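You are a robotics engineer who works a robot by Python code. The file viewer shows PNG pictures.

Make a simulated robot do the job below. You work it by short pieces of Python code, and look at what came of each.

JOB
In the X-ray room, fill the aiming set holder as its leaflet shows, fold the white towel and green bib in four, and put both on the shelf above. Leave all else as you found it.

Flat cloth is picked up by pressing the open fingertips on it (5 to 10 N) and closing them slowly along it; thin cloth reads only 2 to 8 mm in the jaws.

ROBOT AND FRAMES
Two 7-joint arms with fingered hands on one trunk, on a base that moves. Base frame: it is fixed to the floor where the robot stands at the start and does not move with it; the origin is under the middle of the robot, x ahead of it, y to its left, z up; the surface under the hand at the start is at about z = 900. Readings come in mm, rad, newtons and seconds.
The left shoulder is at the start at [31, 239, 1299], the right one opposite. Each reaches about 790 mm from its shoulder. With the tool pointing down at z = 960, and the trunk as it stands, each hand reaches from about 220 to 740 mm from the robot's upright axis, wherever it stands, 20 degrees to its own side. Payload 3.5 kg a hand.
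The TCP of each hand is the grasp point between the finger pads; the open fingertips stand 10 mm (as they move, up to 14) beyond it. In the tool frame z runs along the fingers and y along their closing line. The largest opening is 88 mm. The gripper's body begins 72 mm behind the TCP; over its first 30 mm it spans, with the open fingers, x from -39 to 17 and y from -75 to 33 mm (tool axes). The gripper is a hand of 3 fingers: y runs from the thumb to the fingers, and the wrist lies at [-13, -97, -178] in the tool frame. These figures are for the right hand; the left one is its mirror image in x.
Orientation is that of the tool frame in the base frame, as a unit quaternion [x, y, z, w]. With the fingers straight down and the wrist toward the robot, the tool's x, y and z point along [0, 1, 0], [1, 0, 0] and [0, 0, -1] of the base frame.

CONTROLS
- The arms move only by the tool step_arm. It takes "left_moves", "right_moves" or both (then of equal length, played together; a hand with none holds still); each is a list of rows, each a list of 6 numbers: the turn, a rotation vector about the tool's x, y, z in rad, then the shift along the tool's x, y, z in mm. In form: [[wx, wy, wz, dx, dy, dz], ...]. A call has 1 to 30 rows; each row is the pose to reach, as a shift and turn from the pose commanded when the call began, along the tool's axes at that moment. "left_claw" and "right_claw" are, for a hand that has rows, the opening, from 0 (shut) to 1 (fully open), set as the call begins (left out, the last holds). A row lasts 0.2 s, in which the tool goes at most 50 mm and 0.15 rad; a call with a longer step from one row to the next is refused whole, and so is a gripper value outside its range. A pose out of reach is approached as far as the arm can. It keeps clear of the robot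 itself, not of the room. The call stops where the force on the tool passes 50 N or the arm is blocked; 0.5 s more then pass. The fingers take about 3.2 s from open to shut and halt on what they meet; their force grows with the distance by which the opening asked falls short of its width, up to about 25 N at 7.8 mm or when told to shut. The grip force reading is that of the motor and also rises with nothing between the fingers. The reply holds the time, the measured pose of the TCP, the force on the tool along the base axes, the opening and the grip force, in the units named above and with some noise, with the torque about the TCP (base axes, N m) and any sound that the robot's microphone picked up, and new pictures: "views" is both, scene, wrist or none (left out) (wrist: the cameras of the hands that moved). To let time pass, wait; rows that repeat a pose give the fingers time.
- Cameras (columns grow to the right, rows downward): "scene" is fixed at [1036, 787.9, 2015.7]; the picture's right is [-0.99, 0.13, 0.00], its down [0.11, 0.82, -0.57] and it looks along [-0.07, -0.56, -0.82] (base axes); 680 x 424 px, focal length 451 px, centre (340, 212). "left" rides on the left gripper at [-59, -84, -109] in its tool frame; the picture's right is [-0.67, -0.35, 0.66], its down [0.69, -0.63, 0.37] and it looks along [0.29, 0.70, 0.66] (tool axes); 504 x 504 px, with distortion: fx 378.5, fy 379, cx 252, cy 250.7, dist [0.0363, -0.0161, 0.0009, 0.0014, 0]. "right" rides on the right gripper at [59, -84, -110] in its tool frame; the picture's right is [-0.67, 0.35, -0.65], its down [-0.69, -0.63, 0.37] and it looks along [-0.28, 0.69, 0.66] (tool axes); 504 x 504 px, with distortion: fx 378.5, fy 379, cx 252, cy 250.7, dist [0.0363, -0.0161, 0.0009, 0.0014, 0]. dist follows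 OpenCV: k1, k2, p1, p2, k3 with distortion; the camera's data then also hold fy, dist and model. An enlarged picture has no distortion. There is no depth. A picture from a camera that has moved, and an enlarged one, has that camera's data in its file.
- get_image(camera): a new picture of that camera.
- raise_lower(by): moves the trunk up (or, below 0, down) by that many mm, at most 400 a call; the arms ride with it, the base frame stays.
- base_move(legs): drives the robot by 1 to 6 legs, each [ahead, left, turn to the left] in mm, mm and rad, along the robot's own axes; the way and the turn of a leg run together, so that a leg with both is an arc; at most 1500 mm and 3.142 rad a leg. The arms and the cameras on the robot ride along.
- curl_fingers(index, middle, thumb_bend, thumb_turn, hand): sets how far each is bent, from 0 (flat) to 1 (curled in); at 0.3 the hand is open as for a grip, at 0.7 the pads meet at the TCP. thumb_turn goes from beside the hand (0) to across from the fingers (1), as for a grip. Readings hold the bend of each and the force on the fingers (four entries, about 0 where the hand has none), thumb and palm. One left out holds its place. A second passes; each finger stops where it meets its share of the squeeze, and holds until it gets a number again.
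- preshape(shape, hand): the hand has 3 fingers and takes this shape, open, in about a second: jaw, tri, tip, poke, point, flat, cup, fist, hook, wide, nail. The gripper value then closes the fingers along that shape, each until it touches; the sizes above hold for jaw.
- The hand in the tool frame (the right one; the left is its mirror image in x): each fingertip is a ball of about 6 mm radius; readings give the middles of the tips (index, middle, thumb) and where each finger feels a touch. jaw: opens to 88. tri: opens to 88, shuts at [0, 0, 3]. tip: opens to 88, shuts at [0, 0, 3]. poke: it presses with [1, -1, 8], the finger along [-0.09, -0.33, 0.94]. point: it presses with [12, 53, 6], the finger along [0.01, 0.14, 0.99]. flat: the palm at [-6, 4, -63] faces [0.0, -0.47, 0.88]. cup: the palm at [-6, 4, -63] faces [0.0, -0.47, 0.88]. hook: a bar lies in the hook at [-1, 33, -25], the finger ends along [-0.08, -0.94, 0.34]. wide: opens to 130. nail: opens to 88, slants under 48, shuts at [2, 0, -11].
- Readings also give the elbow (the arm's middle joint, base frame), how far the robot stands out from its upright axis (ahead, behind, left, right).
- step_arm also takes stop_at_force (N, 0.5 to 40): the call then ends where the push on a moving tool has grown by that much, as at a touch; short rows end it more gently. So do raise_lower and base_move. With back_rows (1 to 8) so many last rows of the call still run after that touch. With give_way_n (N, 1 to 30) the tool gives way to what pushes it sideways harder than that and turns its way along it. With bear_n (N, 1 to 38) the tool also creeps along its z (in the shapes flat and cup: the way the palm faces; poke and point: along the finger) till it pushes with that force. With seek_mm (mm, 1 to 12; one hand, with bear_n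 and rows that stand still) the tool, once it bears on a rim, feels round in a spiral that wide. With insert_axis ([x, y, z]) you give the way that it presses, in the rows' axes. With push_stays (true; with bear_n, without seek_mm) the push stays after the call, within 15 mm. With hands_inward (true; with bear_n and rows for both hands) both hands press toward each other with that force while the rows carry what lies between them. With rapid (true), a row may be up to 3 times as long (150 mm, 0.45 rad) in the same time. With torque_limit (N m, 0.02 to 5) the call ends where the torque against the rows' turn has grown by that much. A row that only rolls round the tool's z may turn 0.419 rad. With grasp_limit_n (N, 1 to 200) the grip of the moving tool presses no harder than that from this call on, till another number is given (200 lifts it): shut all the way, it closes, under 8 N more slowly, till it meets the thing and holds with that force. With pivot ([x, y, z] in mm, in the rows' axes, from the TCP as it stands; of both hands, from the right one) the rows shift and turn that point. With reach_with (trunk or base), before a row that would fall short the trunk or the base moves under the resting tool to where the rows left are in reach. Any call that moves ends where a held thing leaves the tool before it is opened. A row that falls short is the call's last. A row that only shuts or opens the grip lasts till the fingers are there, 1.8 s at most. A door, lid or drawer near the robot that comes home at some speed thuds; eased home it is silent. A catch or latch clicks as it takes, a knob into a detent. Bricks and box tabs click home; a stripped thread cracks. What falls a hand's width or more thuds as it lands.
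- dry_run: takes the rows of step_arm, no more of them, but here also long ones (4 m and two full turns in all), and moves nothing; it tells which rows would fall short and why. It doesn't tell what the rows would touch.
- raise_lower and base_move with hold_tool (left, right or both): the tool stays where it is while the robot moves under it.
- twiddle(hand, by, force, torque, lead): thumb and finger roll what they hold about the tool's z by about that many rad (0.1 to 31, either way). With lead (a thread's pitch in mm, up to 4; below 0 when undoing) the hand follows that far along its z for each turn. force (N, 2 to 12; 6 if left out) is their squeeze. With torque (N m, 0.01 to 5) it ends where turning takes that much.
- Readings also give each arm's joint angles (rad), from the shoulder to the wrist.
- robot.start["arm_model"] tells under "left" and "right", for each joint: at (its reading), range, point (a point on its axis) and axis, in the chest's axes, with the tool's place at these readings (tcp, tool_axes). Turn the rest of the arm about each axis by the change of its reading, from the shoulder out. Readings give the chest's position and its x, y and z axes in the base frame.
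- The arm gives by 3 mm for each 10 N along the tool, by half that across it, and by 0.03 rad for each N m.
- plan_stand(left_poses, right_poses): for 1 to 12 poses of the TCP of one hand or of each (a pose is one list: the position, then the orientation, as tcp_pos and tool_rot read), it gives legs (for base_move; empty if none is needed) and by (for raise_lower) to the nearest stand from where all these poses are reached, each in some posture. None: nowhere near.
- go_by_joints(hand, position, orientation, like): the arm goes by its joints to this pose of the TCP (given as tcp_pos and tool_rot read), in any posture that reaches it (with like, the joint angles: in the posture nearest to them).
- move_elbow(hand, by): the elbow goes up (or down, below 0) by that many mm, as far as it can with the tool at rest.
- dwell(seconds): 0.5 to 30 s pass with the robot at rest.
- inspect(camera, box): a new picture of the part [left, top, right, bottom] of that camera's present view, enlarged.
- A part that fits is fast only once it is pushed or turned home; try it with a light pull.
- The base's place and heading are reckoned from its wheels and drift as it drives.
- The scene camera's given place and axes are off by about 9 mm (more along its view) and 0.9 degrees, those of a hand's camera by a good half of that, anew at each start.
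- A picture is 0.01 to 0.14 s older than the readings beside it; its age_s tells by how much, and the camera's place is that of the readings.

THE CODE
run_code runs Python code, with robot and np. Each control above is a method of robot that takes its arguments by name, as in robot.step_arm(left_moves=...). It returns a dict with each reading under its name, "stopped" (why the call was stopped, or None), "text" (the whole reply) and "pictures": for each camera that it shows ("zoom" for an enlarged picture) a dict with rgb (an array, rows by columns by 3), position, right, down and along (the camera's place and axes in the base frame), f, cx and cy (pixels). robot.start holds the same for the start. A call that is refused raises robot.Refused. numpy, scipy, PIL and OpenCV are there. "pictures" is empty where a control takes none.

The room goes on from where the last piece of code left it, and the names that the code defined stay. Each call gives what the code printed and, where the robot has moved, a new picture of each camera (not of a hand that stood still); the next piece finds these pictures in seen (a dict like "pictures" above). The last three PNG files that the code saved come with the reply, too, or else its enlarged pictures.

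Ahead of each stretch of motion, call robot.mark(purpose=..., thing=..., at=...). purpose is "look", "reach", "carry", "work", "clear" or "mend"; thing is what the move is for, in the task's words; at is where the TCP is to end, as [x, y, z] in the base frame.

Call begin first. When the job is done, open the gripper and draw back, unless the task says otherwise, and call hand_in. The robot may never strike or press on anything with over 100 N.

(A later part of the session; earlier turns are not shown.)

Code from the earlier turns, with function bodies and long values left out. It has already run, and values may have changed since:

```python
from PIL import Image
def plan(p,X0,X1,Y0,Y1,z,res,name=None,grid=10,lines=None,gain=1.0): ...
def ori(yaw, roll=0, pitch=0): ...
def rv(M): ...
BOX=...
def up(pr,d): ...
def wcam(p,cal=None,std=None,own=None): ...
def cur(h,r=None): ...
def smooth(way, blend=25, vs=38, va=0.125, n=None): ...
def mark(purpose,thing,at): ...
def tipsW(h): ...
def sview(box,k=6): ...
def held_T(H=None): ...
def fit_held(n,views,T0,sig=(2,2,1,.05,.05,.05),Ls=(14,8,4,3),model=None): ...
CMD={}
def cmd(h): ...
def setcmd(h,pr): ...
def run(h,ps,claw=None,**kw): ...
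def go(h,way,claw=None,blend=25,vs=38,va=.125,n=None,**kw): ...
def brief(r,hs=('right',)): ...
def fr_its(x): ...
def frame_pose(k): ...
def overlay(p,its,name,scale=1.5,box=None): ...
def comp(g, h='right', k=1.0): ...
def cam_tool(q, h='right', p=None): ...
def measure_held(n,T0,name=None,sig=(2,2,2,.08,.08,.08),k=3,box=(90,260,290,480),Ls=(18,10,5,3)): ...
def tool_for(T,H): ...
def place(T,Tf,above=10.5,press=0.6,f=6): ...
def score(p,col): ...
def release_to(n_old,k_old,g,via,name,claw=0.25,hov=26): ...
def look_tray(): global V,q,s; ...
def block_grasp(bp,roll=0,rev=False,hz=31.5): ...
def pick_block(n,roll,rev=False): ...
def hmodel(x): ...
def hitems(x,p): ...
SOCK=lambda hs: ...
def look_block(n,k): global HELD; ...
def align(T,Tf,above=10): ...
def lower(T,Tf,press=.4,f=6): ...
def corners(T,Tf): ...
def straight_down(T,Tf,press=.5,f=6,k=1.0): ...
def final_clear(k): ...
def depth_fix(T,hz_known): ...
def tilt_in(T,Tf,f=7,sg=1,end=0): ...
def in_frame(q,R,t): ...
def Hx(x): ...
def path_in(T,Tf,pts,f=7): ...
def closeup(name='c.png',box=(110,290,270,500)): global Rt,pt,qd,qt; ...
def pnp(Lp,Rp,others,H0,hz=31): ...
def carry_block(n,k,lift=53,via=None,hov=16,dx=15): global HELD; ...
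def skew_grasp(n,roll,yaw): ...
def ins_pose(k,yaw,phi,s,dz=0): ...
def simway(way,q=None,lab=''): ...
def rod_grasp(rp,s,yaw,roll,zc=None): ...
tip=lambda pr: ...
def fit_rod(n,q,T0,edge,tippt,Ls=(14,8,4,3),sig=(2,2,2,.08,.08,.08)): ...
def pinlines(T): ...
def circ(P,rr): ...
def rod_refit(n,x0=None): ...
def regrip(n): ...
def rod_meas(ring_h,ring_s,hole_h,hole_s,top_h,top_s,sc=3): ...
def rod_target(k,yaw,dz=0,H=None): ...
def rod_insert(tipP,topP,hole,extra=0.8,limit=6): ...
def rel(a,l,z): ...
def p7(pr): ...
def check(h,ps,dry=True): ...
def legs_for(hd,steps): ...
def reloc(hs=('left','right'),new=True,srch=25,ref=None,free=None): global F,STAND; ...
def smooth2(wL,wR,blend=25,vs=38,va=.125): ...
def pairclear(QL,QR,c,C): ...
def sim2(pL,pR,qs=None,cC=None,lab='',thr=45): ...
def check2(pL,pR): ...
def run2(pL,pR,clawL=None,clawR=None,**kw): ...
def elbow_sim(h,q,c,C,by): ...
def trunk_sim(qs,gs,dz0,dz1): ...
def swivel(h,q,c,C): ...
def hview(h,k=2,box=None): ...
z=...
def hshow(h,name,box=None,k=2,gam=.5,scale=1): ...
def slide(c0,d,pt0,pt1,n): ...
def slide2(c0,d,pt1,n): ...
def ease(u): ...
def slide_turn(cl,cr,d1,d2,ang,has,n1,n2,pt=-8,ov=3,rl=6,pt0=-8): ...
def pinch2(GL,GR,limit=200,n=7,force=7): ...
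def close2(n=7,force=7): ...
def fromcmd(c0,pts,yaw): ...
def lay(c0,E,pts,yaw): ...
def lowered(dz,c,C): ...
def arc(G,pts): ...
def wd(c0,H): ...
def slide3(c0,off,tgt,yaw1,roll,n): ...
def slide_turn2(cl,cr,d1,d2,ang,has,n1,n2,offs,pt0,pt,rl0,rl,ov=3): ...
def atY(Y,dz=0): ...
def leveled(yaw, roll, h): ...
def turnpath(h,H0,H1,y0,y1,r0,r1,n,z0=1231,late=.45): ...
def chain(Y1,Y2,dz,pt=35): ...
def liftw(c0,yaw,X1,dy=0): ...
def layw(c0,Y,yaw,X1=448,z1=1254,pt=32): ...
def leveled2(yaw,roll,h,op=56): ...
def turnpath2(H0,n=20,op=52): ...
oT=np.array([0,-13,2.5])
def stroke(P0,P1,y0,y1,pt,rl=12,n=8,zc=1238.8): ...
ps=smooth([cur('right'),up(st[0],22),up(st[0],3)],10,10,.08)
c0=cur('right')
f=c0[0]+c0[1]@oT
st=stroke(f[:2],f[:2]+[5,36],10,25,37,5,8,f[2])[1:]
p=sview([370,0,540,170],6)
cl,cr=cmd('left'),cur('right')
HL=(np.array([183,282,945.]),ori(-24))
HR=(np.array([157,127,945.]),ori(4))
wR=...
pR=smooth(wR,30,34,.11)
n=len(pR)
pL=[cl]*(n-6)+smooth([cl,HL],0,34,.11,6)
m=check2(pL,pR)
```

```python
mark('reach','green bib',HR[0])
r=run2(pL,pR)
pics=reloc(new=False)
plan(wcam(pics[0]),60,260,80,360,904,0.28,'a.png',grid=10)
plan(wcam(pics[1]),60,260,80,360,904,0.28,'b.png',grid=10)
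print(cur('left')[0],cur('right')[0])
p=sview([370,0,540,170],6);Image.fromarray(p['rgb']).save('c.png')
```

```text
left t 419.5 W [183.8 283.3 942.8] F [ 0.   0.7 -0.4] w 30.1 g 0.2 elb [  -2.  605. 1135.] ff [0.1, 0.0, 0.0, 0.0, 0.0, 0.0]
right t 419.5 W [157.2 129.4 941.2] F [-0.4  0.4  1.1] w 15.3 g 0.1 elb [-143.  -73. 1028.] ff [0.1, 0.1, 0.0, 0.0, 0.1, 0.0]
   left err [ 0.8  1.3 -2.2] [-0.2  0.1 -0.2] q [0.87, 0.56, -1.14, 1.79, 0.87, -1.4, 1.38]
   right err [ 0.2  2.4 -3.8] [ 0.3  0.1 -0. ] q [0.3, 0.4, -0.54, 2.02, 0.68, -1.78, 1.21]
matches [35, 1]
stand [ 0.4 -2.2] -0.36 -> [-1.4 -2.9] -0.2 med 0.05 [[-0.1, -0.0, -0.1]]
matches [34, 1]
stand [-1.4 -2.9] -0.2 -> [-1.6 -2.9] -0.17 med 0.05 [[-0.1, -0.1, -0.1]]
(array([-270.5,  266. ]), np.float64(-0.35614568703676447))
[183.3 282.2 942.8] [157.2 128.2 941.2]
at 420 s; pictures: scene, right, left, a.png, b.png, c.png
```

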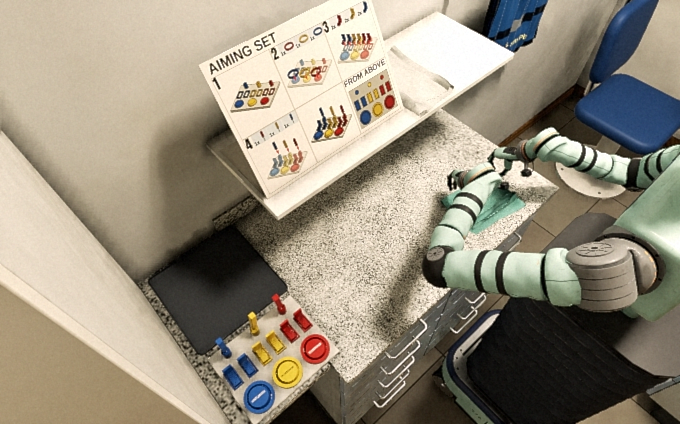

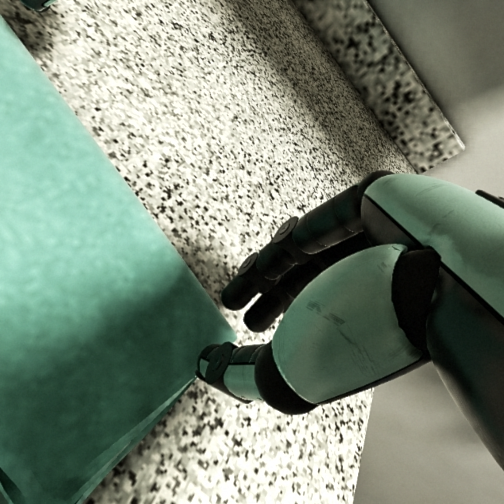

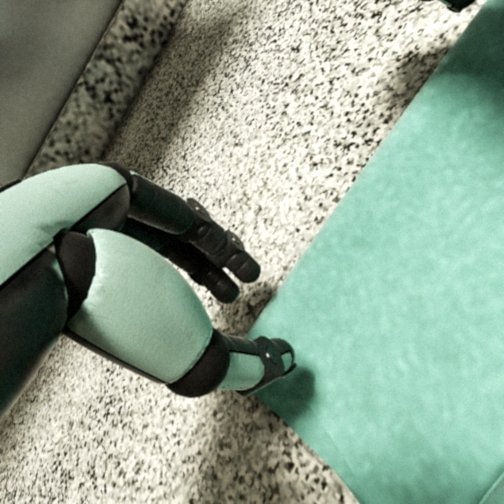

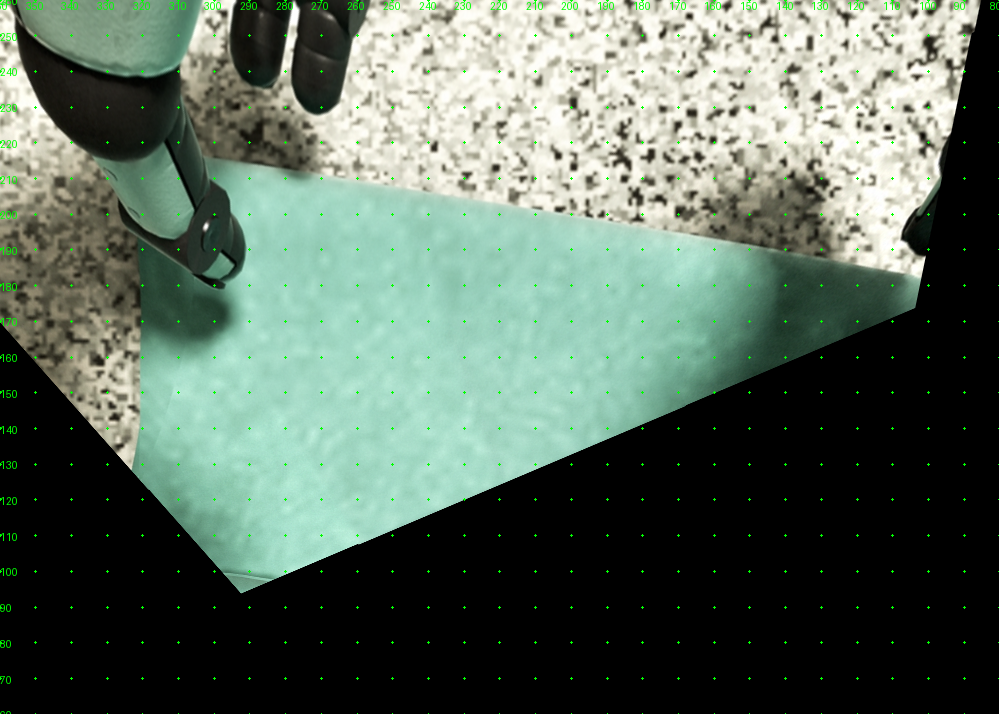

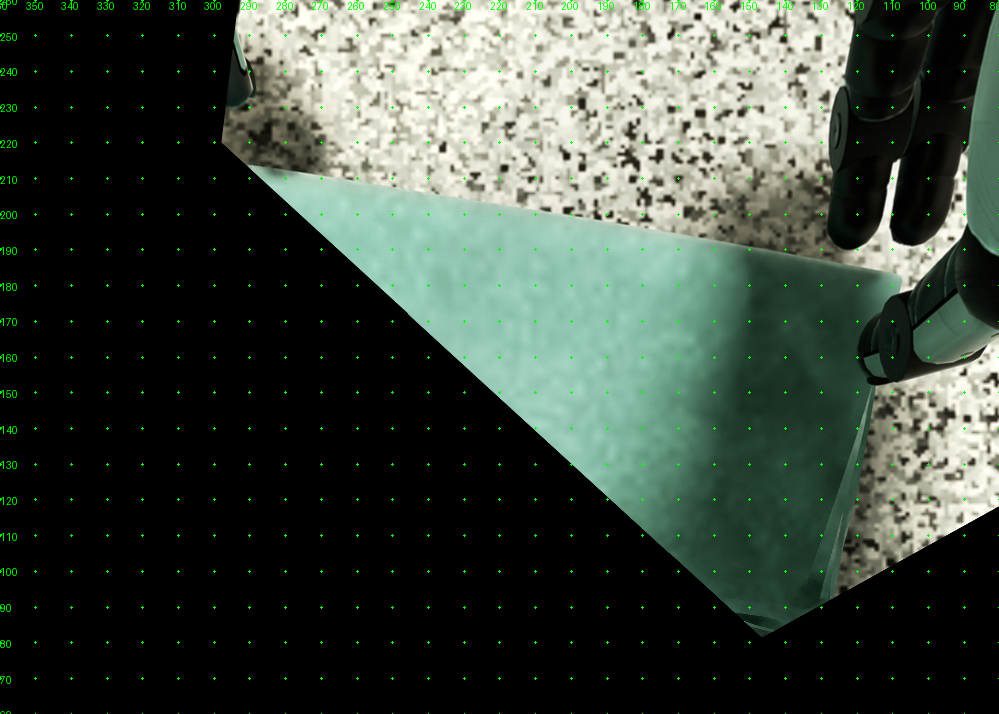

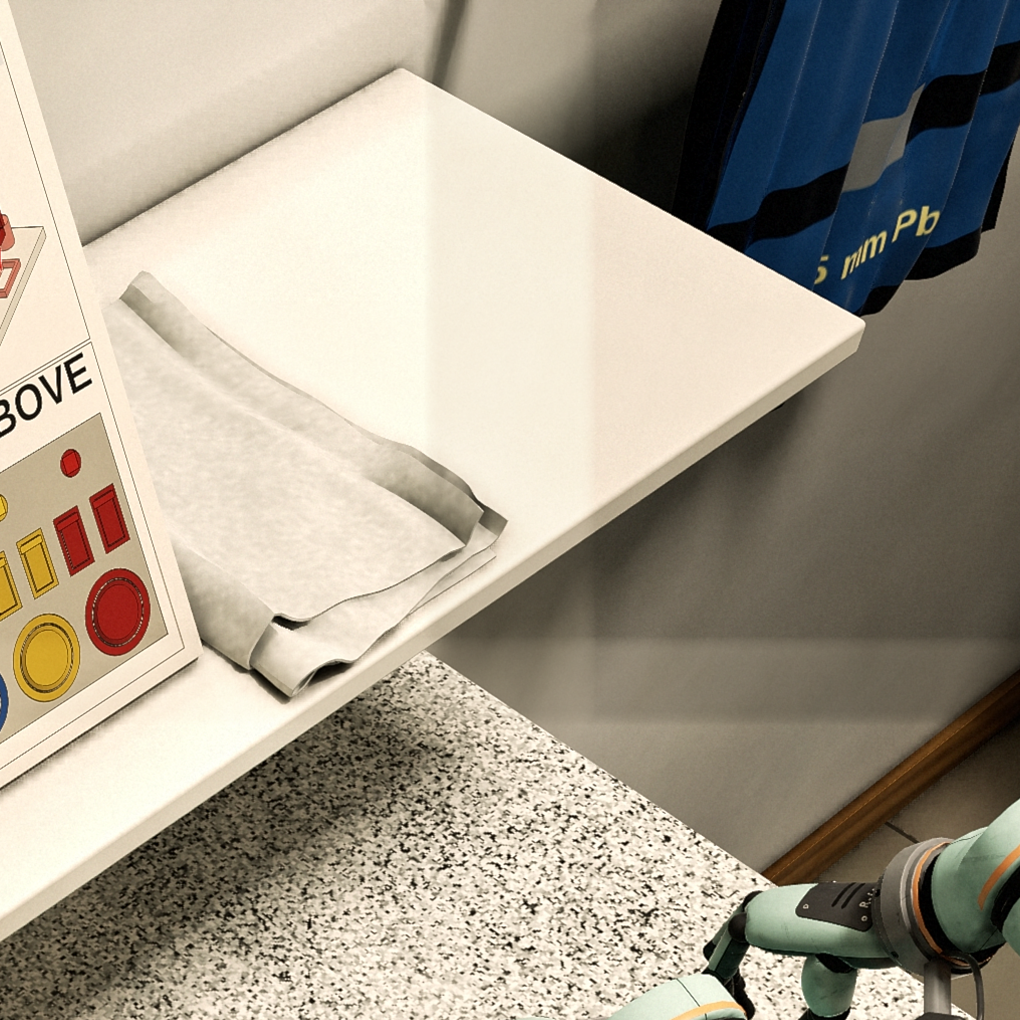

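```python
GL=(np.array([187,285,910.5]),ori(-24));GR=(np.array([161,132,910.5]),ori(4))
pL,pR=smooth2([cur('left'),up(GL,5)],[cur('right'),up(GR,5)],0,9)
r=run2(pL,pR,.33,.33);assert not r['stopped']
r=robot.step_arm(left_moves=z*5,right_moves=z*5,bear_n=8.5);brief(r,('left','right'));CMD.clear();print(tipsW('left'),tipsW('right'))
fz=[r[h+'_wrist_force'][2] for h in('left','right')];print(fz)
if min(fz)<5.5:
    r=robot.step_arm(left_moves=z*2,right_moves=z*2,bear_n=9);brief(r,('left','right'))
r=close2(7,8)
hshow('left','b.png',[110,130,440,460],3,1.1);hshow('right','c.png',[70,150,400,480],3,1.3)
```

```text
left t 420.8 W [187.4 285.  915.7] F [-1.  -0.2 -0.8] w 30.1 g 0.0 elb [  -9.  600. 1125.] ff [0.1, 0.0, 0.0, 0.0, 0.1, 0.1]
right t 420.8 W [160.9 132.1 915.4] F [ 0.9 -0.   1.8] w 27.0 g 0.1 elb [-142.  -78. 1029.] ff [0.0, 0.0, 0.0, 0.0, 0.1, 0.1]
   left err [ 0.4 -0.   0.2] [ 0.2 -0.3  0.1] q [0.84, 0.53, -1.17, 1.72, 0.79, -1.32, 1.34]
   right err [-0.1  0.1 -0.1] [ 0.3 -0.1  0.2] q [0.3, 0.41, -0.59, 1.94, 0.61, -1.66, 1.2]
left t 422.2 W [186.6 284.3 910.9] F [-1.4  1.  10.7] w 28.2 g 0.1 elb [  -9.  597. 1123.] ff [0.0, 0.0, 0.1, 0.0, 0.0, 0.0]
right t 422.2 W [160.4 132.2 911.1] F [-0.1 -0.4  7.3] w 29.1 g 0.1 elb [-142.  -78. 1029.] ff [0.0, 0.1, 0.1, 0.1, 0.0, 0.1]
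[[203.1 271.7 908.1]
 [208.7 284.5 908.3]
 [167.6 294.1 908.3]] [[181.5 138.6 908.7]
 [182.6 125.1 907.7]
 [139.8 130.7 910.1]]
[10.7, 7.3]
left t 425.2 W [186.5 283.5 911.8] F [ 0.1 -1.6  8.5] w 0.0 g 25.1 elb [ -10.  598. 1123.] ff [0.0, 0.0, 0.0, 0.0, 0.0, 0.1]
right t 425.2 W [160.8 133.1 912.4] F [0.8 1.7 8.5] w 0.0 g 25.1 elb [-143.  -77. 1029.] ff [0.0, 0.0, 0.0, 0.0, 0.1, 0.0]
[[186.7 276.5 908. ]
 [191.  289.3 908.3]
 [178.3 287.  908.3]] [[162.2 138.3 909.8]
 [164.3 122.3 905.9]
 [151.4 132.  908.6]]
at 425 s; pictures: scene, right, left, b.png, c.png
```

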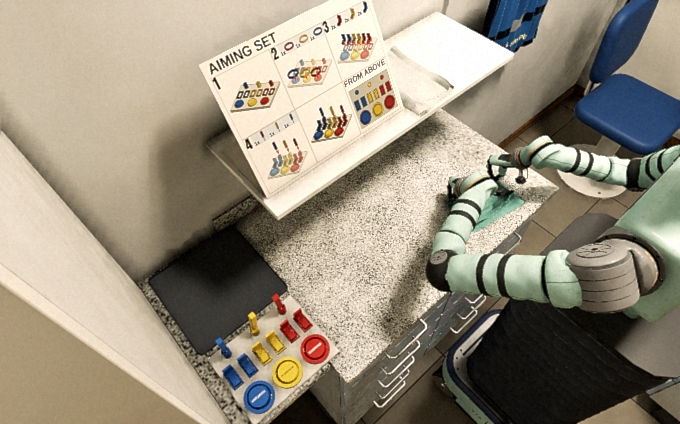

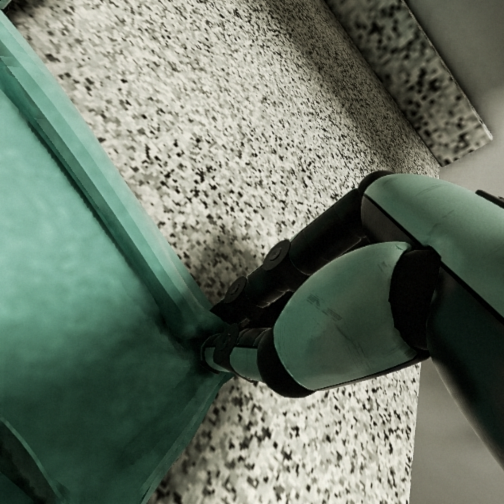

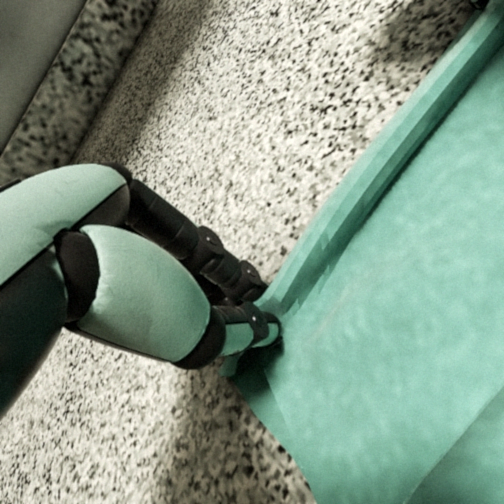

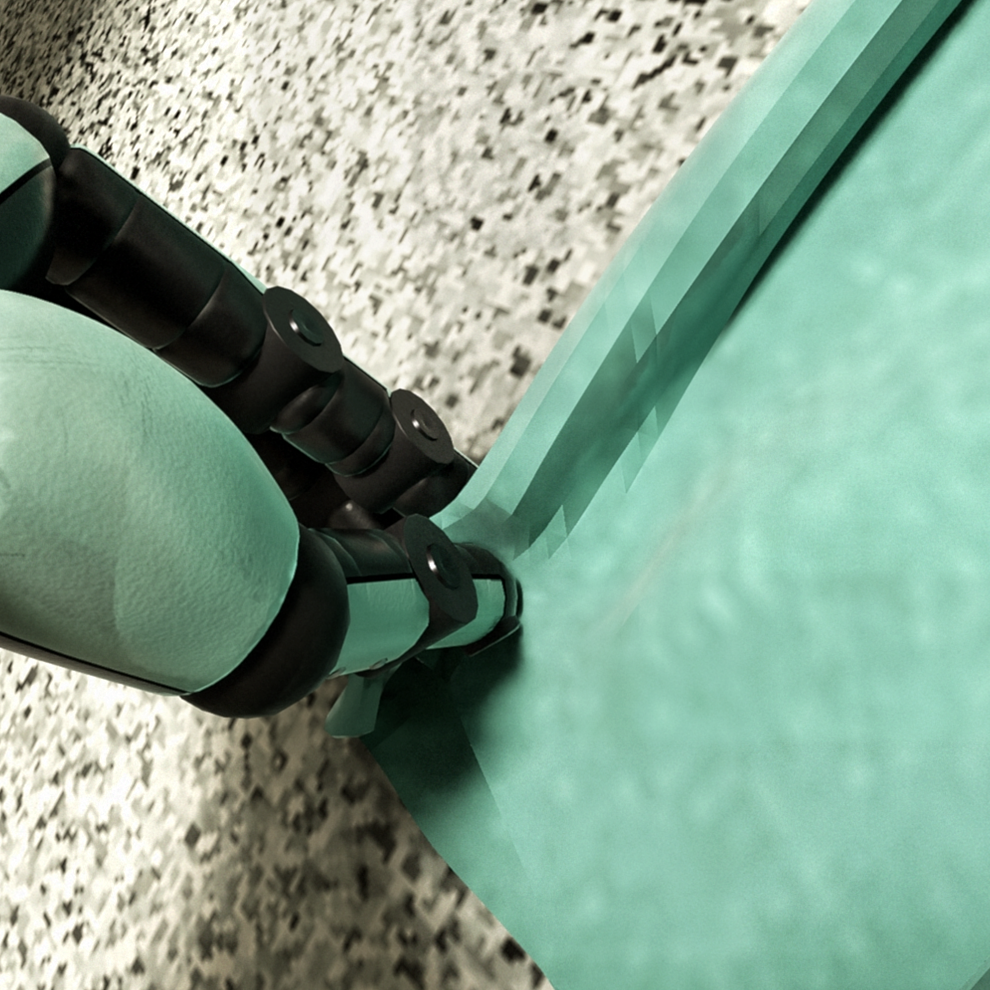

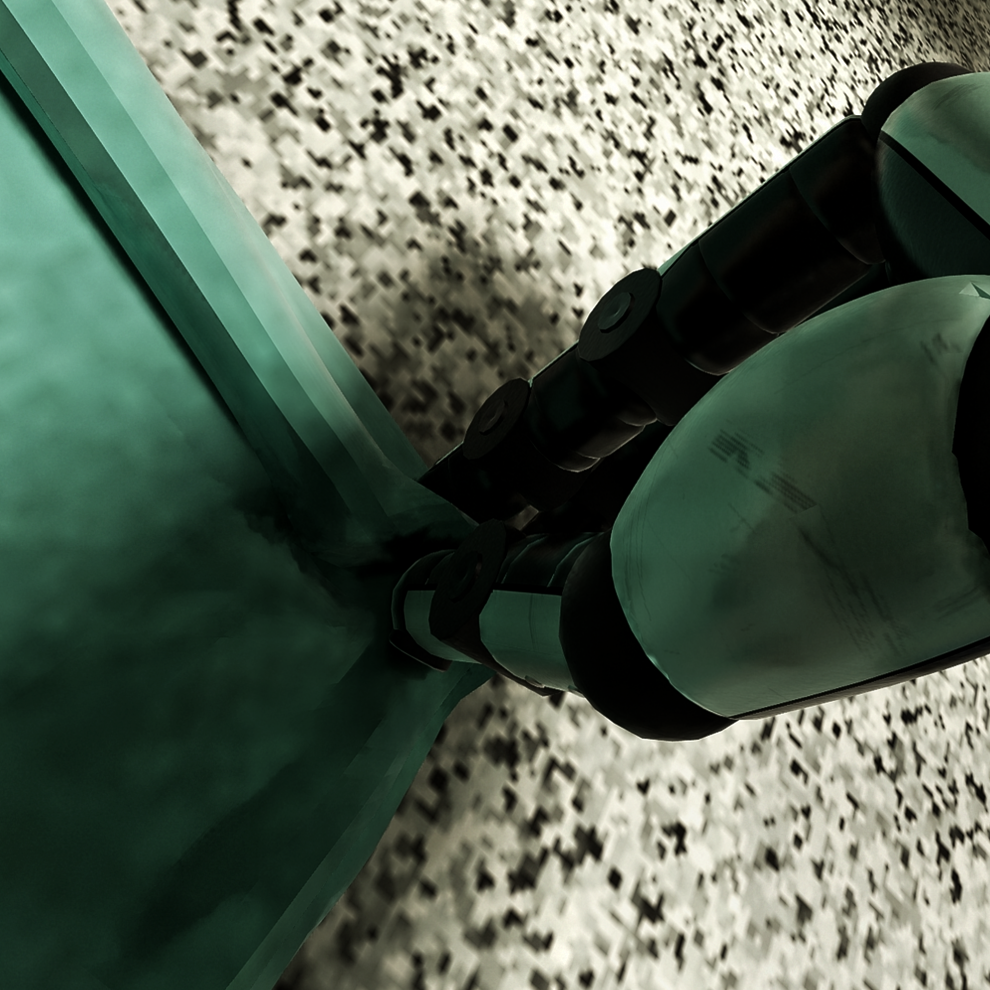

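```python
CMD.clear()
cl,cr=cur('left'),cur('right')
def lw(c0,y0,y1,Y1): 
    p0=c0[0];P=lambda X,f,z_:np.array([X,p0[1]+(Y1-p0[1])*f,z_])
    return [c0,(p0+[-4,0,60],ori(y0,0,4)),(P(p0[0]*.5+100,.25,1060),ori((y0+y1)/2,0,10)),(P(205,.62,1150),ori(y1,0,16))]
wL,wR=lw(cl,-24,-14,188),lw(cr,4,14,34)
wL[-1][0][1]=wR[-1][0][1]+154
pL,pR=smooth2(wL,wR,30,20,.1)
print([round(np.linalg.norm(a[0]-b[0])) for a,b in zip(pL,pR)])
qL,qR=smooth2(layw(pL[-1],188,-14,452),layw(pR[-1],34,14,452),35,20,.1)
m=check2(pL+qL,pR+qR);print(len(pL),len(qL),m)
```

```text
[153, 153, 153, 153, 153, 152, 152, 152, 152, 153, 153, 153, 153, 154, 154]
 left err 0.2 {'bib': (28, 9, 0), 'towel': (28, 9, 36), 'shelf': (31, 9, 36)} margins [1.35 0.54 1.4  0.58 1.79 0.77 1.16] elbow [  60.  419. 1315.]
 right err 0.2 {'bib': (29, 9, 0), 'shelf': (31, 9, 36)} margins [1.45 0.8  1.98 0.3  1.54 0.89 1.78] elbow [  38.  -58. 1209.]
 pair 29
dry: ['every row is in reach']
15 22 28
at 425 s; pictures: scene
```

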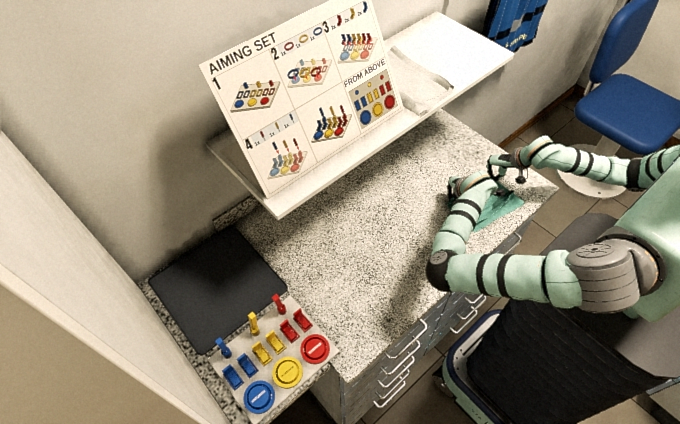

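```python
mark('carry','green bib',np.array([452,188,1254.]))
r=run2(pL,pR)
p=sview([420,60,590,230],6);Image.fromarray(p['rgb']).save('a.png')
hshow('left','b.png',[0,0,504,504],2,1.1);hshow('right','c.png',[0,0,504,504],2,1.2)
```

```text
left t 428.7 W [ 206.5  225.6 1145. ] F [ 0.2 -1.8 -0.7] w 0.0 g 25.0 elb [  46.  541. 1194.] ff [0.0, 0.1, 0.1, 0.0, 0.0, 0.1]
right t 428.7 W [ 205.6   71.6 1148. ] F [-0.3 -0.4 -1.8] w 0.0 g 25.2 elb [ -72. -120. 1092.] ff [0.0, 0.0, 0.0, 0.1, 0.0, 0.0]
   left err [ 1.5 -0.1 -5. ] [0.3 0.1 0.2] q [1.13, 0.41, -0.93, 1.95, 1.04, -2.0, 1.8]
   right err [ 0.6 -0.1 -2. ] [-0.2  0.1 -0.3] q [0.54, 0.58, -0.17, 2.23, 1.16, -1.96, 1.08]
at 429 s; pictures: scene, right, left, a.png, b.png, c.png
```

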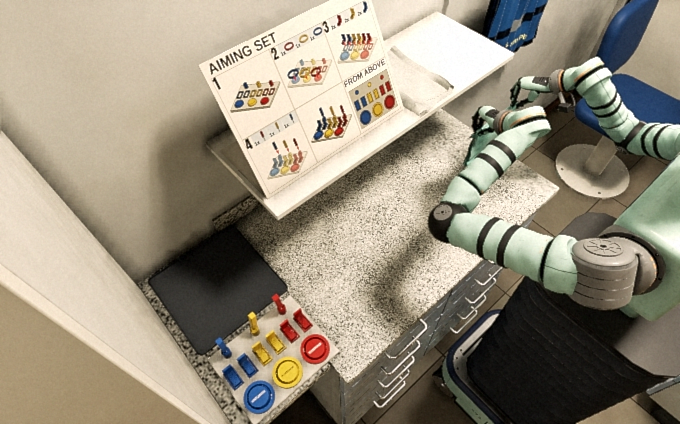

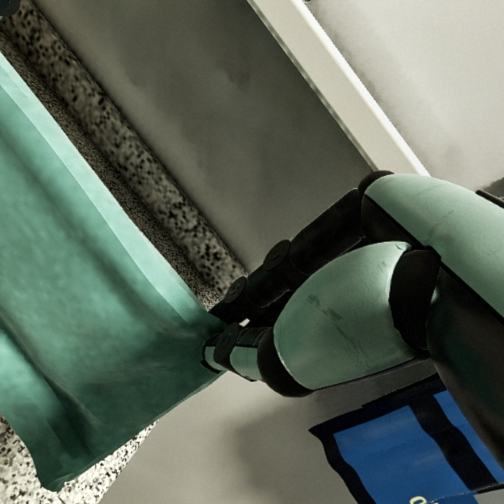

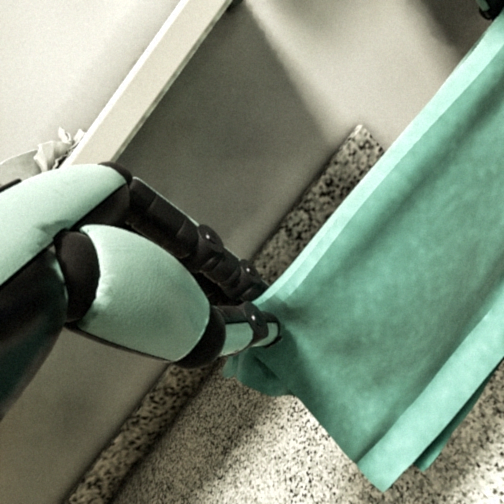

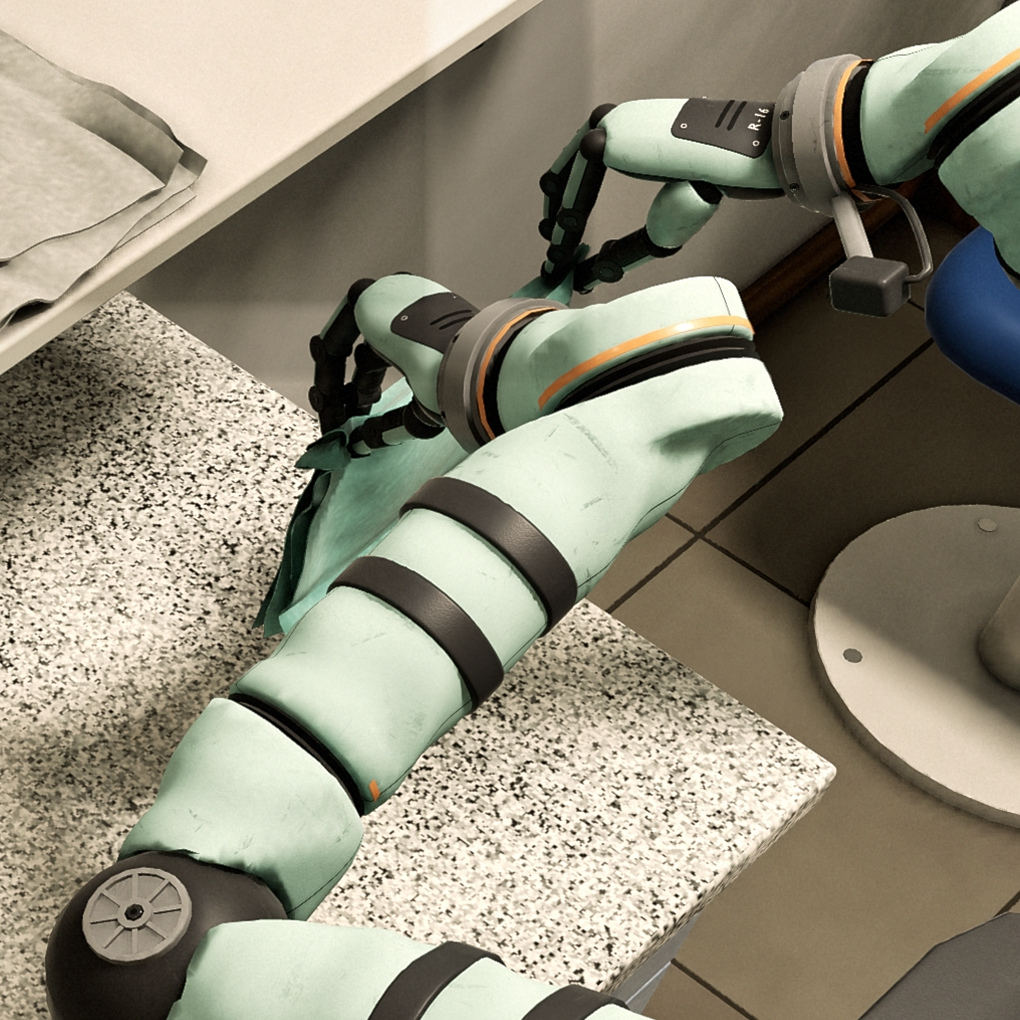

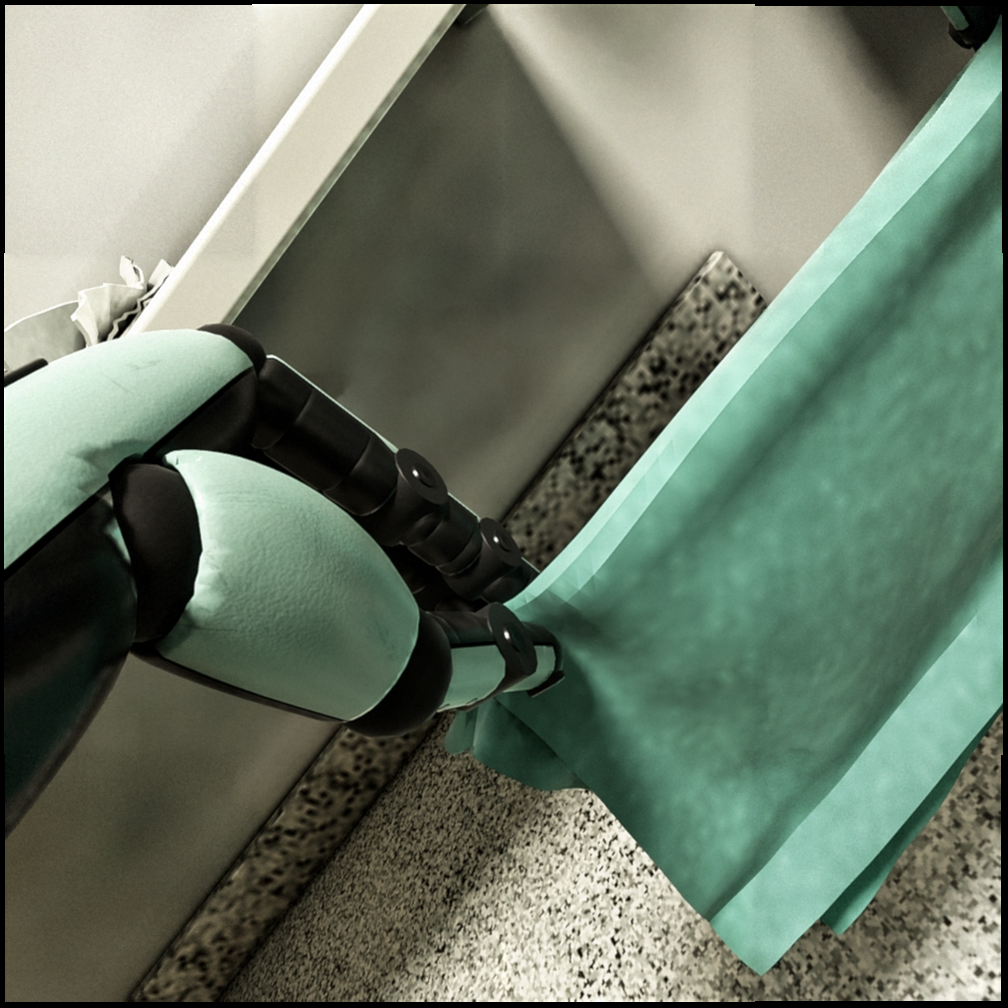

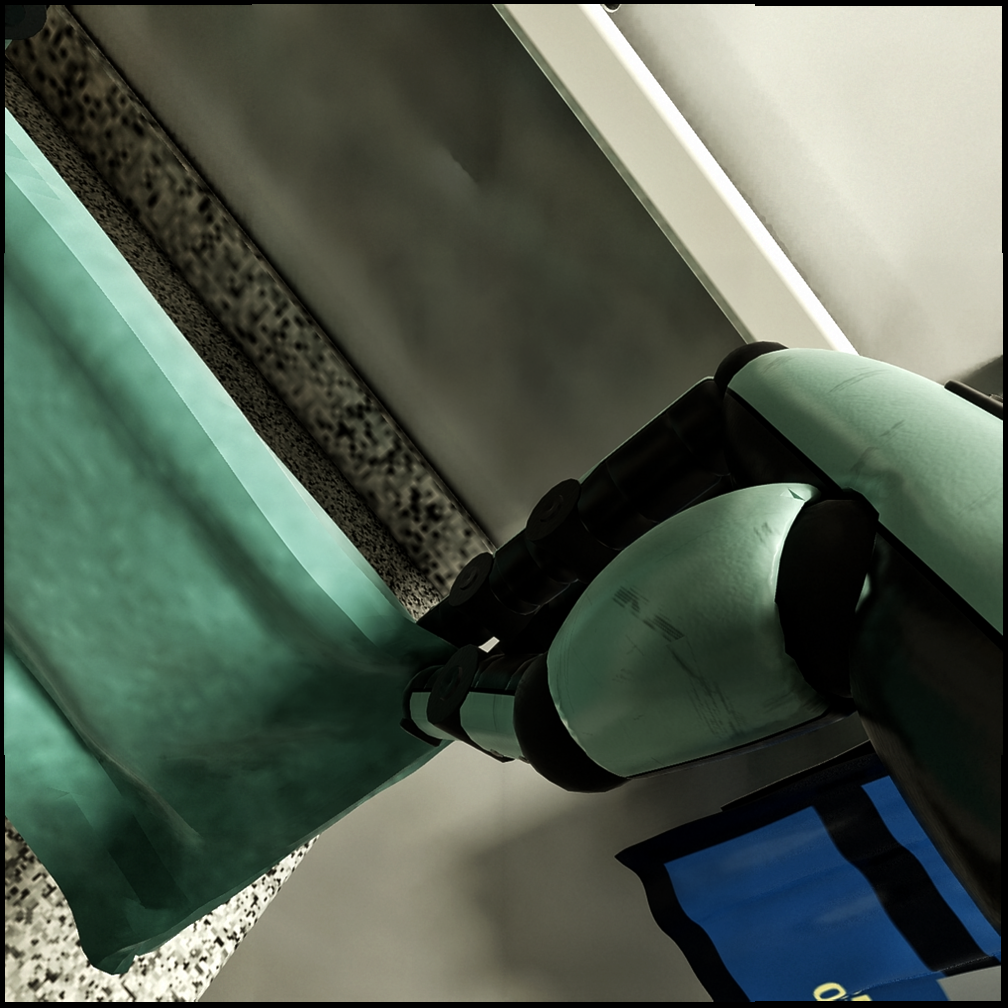

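```python
CMD.clear()
cl,cr=cur('left'),cur('right')
pL,pR=smooth2(layw(cl,188,-14,452,1254),layw(cr,34,14,452,1254),35,20,.1)
m=check2(pL,pR);print(len(pL),m)
if m>20:
    r=run2(pL,pR);print(tipsW('left'),tipsW('right'))
    p=sview([370,0,540,170],6);Image.fromarray(p['rgb']).save('a.png')
    hshow('left','b.png',[0,0,504,504],2,1.0);hshow('right','c.png',[0,0,504,504],2,1.0)
```

```text
left err 0.1 {'towel': (28, 9, 21), 'shelf': (31, 9, 21)} margins [1.36 0.56 1.62 0.61 1.79 0.75 1.15] elbow [  64.  423. 1313.]
 right err 0.2 {'shelf': (31, 9, 21)} margins [1.7  0.88 2.41 0.29 1.54 0.87 1.9 ] elbow [  40.  -58. 1206.]
 pair 43
dry: ['every row is in reach']
22 28
left t 434.8 W [ 451.9  188.6 1253.8] F [ 1.  -1.2 -0.6] w 0.0 g 24.8 elb [  64.  430. 1310.] ff [0.1, 0.0, 0.0, 0.0, 0.1, 0.0]
right t 434.8 W [ 452.2   35.  1254. ] F [ 2.6 -0.9 -1.3] w 0.0 g 25.2 elb [  39.  -62. 1207.] ff [0.0, 0.1, 0.0, 0.1, 0.1, 0.0]
   left err [-0.1  0.6 -0.2] [ 0.  -0.1  0. ] q [1.59, 0.17, -0.92, 0.71, 0.73, -0.92, 1.08]
   right err [ 0.2  1.  -0. ] [-0.1  0.1  0. ] q [1.09, 0.5, -0.09, 1.18, 0.92, -1.17, 0.31]
[[ 455.5  182.4 1252.4]
 [ 457.3  195.2 1252.9]
 [ 446.9  190.2 1246.4]] [[ 453.8   40.6 1252.7]
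 [ 460.4   25.6 1250. ]
 [ 446.4   33.1 1245.8]]
at 435 s; pictures: scene, right, left, a.png, b.png, c.png
```

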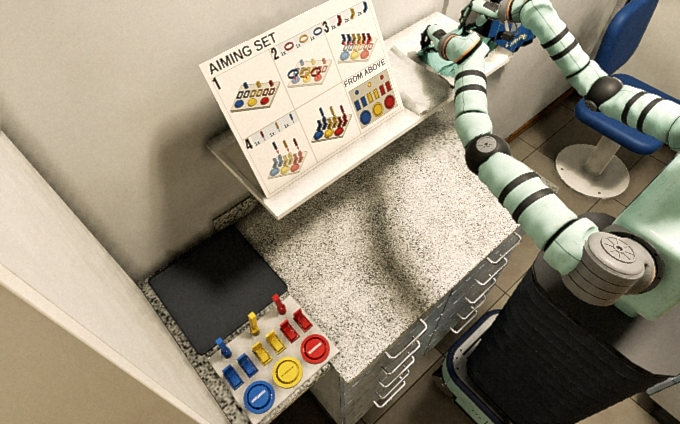

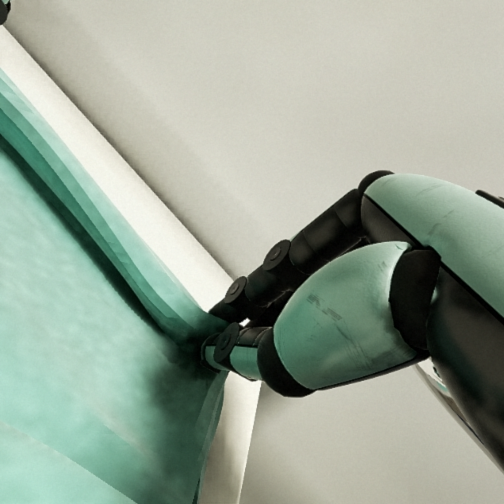

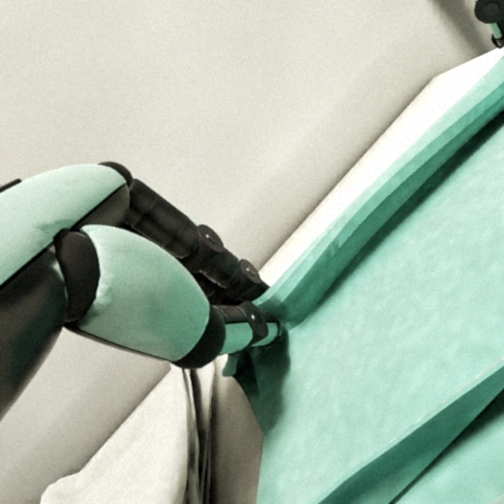

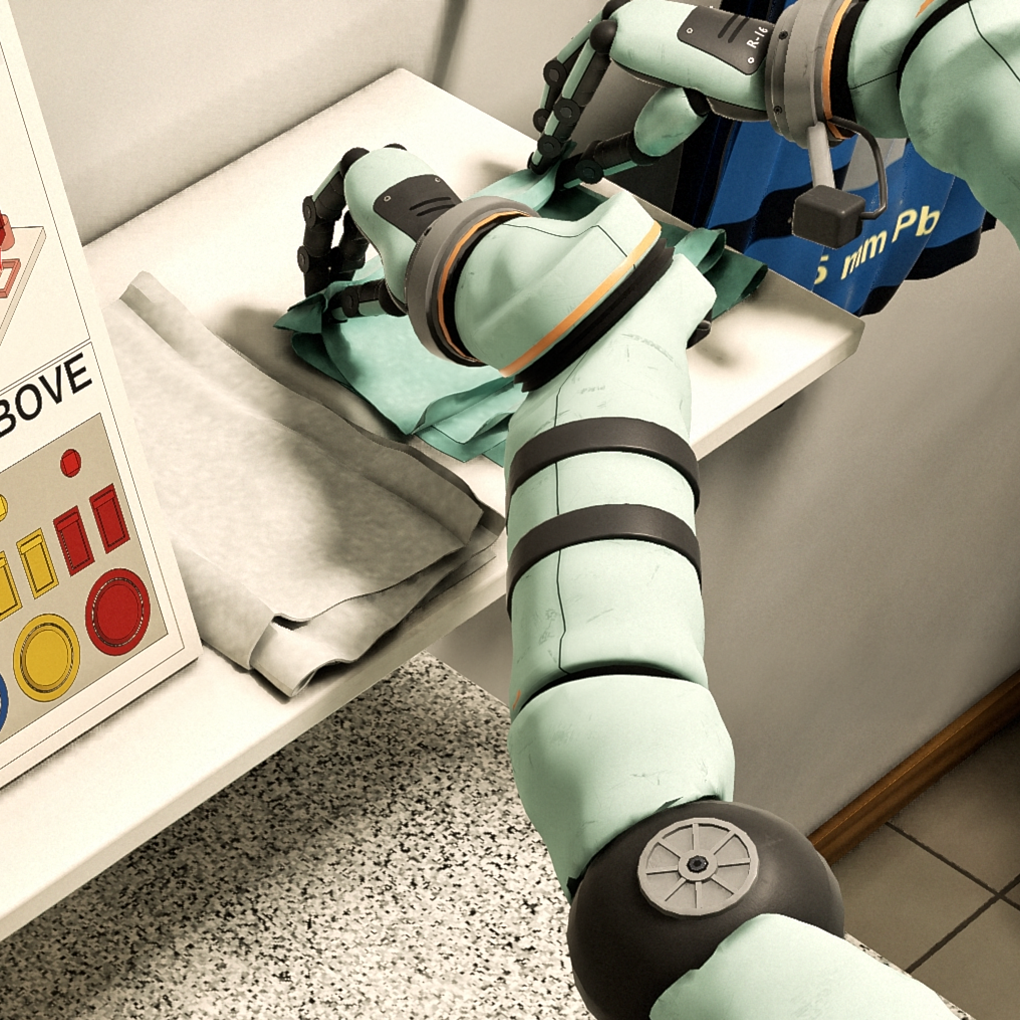

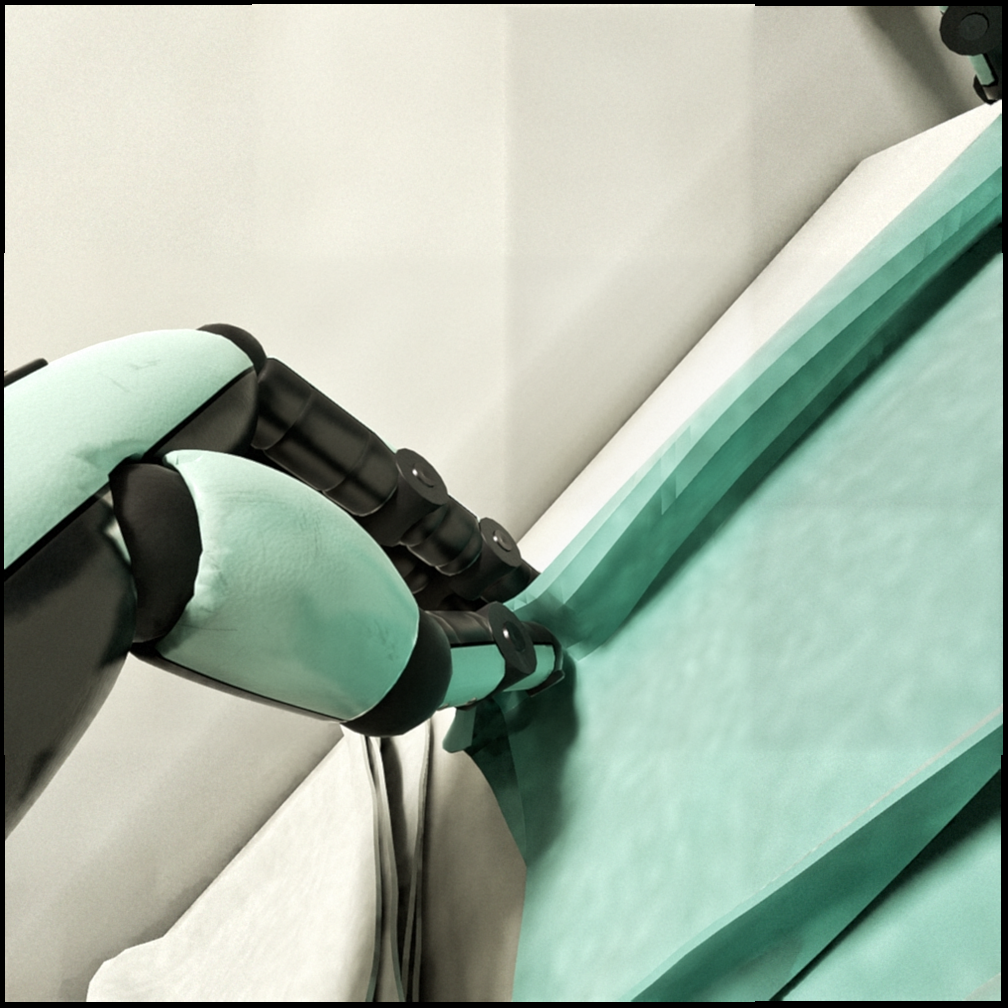

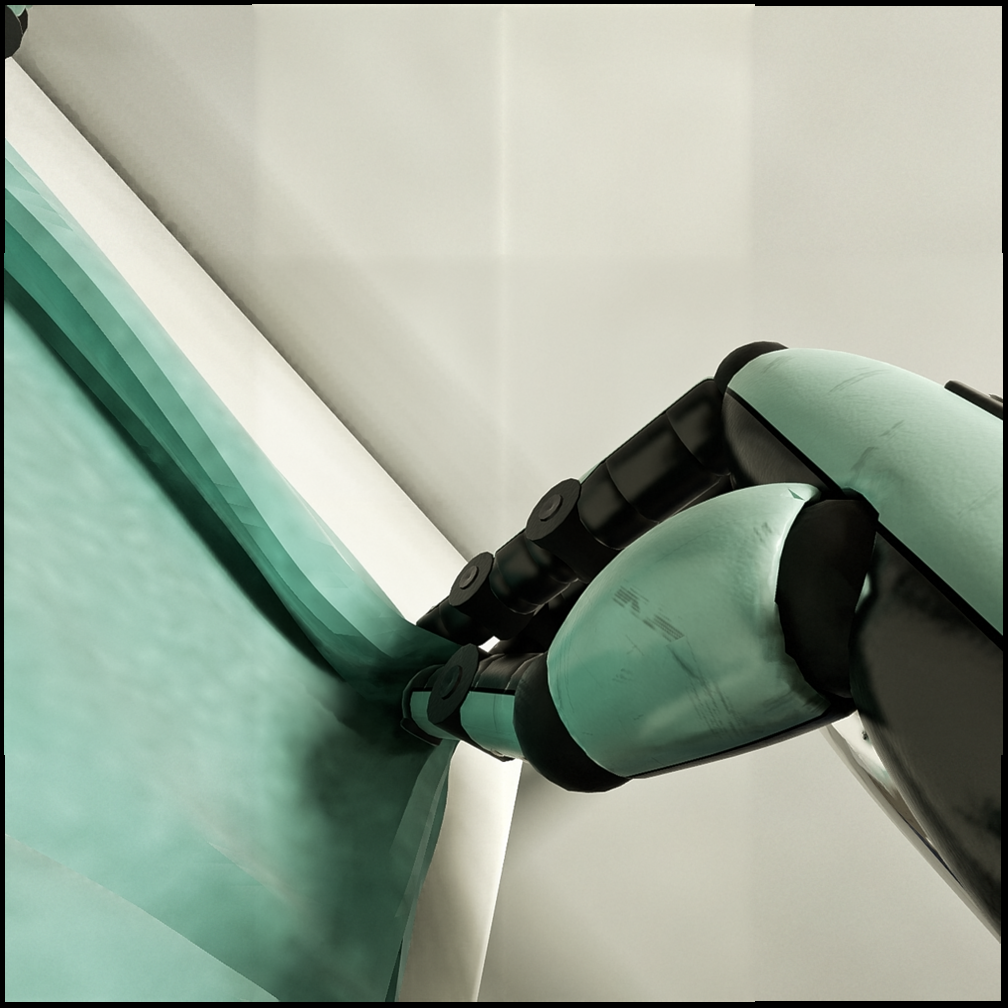

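```python
CMD.clear()
cl,cr=cur('left'),cur('right')
seq=((2,-2,31),(6,-3.5,30),(11,-4,29),(15,-4,29),(18,-4,29),(20,-4,29))
pL=[(cl[0]+[dx,dx*.1,dz],ori(-14,0,pt)) for dx,dz,pt in seq]
pR=[(cr[0]+[dx,dx*.1,dz],ori(14,0,pt)) for dx,dz,pt in seq]
m=check2(pL,pR);print(m)
if m>15:
    mark('clear','green bib',pL[-1][0])
    r=run2(pL,pR,.33,.33);print(tipsW('left'),tipsW('right'))
    p=sview([400,0,540,140],6);Image.fromarray(p['rgb']).save('a.png')
    hshow('left','b.png',[0,0,504,504],2,1);hshow('right','c.png',[0,0,504,504],2,1)
```

```text
left err 7.2 {'shelf': (28, 9, 5), 'towel': (22, 9, 5)} margins [1.2  0.36 1.53 0.07 1.76 1.98 1.98] elbow [  39.  356. 1339.]
 right err 0.3 {'shelf': (30, 9, 1)} margins [1.78 0.88 2.46 0.94 1.93 1.69 2.7 ] elbow [  53.  -48. 1233.]
 pair 52
dry: ['left hand would fall short: row 5, 6 (row 5: the arm is stretched; short by 3.0 mm and 0.0 rad; the last pose is in reach with the trunk moved by -100.0 mm; with reach_with the robot looks for a place from which the rows are in reach)']
-1
at 435 s; pictures: scene
```

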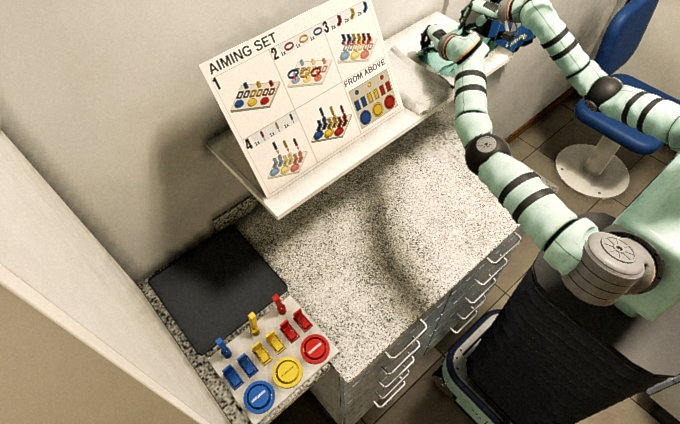

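```python
seq=((1,-.5,32),(4,-1,32),(8,-1.5,32),(11,-1.5,32),(13,-1.5,32),(13,-1.5,32))
pL=[(cl[0]+[dx,dx*.15,dz],ori(-14-dx*.3,0,pt)) for dx,dz,pt in seq]
pR=[(cr[0]+[dx,dx*.15,dz],ori(14,0,pt)) for dx,dz,pt in seq]
m=check2(pL,pR);print(m)
if m>15:
    mark('clear','green bib',pL[-1][0])
    r=run2(pL,pR,.33,.33);print(tipsW('left'),tipsW('right'))
    p=sview([400,0,540,140],6);Image.fromarray(p['rgb']).save('a.png')
    hshow('left','b.png',[0,0,504,504],2,1);hshow('right','c.png',[0,0,504,504],2,1)
```

```text
left err 0.3 {'shelf': (30, 9, 5), 'towel': (22, 9, 4)} margins [1.34 0.53 1.64 0.49 2.02 1.98 1.95] elbow [  63.  414. 1317.]
 right err 0.1 {'shelf': (30, 9, 5)} margins [1.84 0.88 2.47 1.05 1.95 1.71 2.7 ] elbow [  46.  -55. 1217.]
 pair 54
dry: ['every row is in reach']
22
left t 436.5 W [ 464.9  191.1 1252.3] F [ 0.1 -1.3 -0.8] w 31.5 g 0.1 elb [  62.  419. 1316.] ff [0.0, 0.0, 0.1, 0.1, 0.0, 0.0]
right t 436.5 W [ 464.4   37.1 1252.5] F [ 0.5 -0.9  0.5] w 27.5 g 0.1 elb [  44.  -54. 1217.] ff [0.0, 0.0, 0.0, 0.0, 0.0, 0.0]
   left err [-0.   0.6  0. ] [0.  0.1 0.3] q [1.62, 0.14, -0.91, 0.56, 0.82, -0.76, 0.86]
   right err [-0.8  0.2  0. ] [-0.2  0.   0.2] q [1.13, 0.48, -0.1, 1.1, 0.91, -1.12, 0.27]
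[[ 482.1  180.5 1261.1]
 [ 485.3  194.1 1259.6]
 [ 449.3  195.2 1239.3]] [[ 481.4   46.1 1260.6]
 [ 484.5   33.2 1260.3]
 [ 449.2   33.  1238.6]]
at 436 s; pictures: scene, right, left, a.png, b.png, c.png
```

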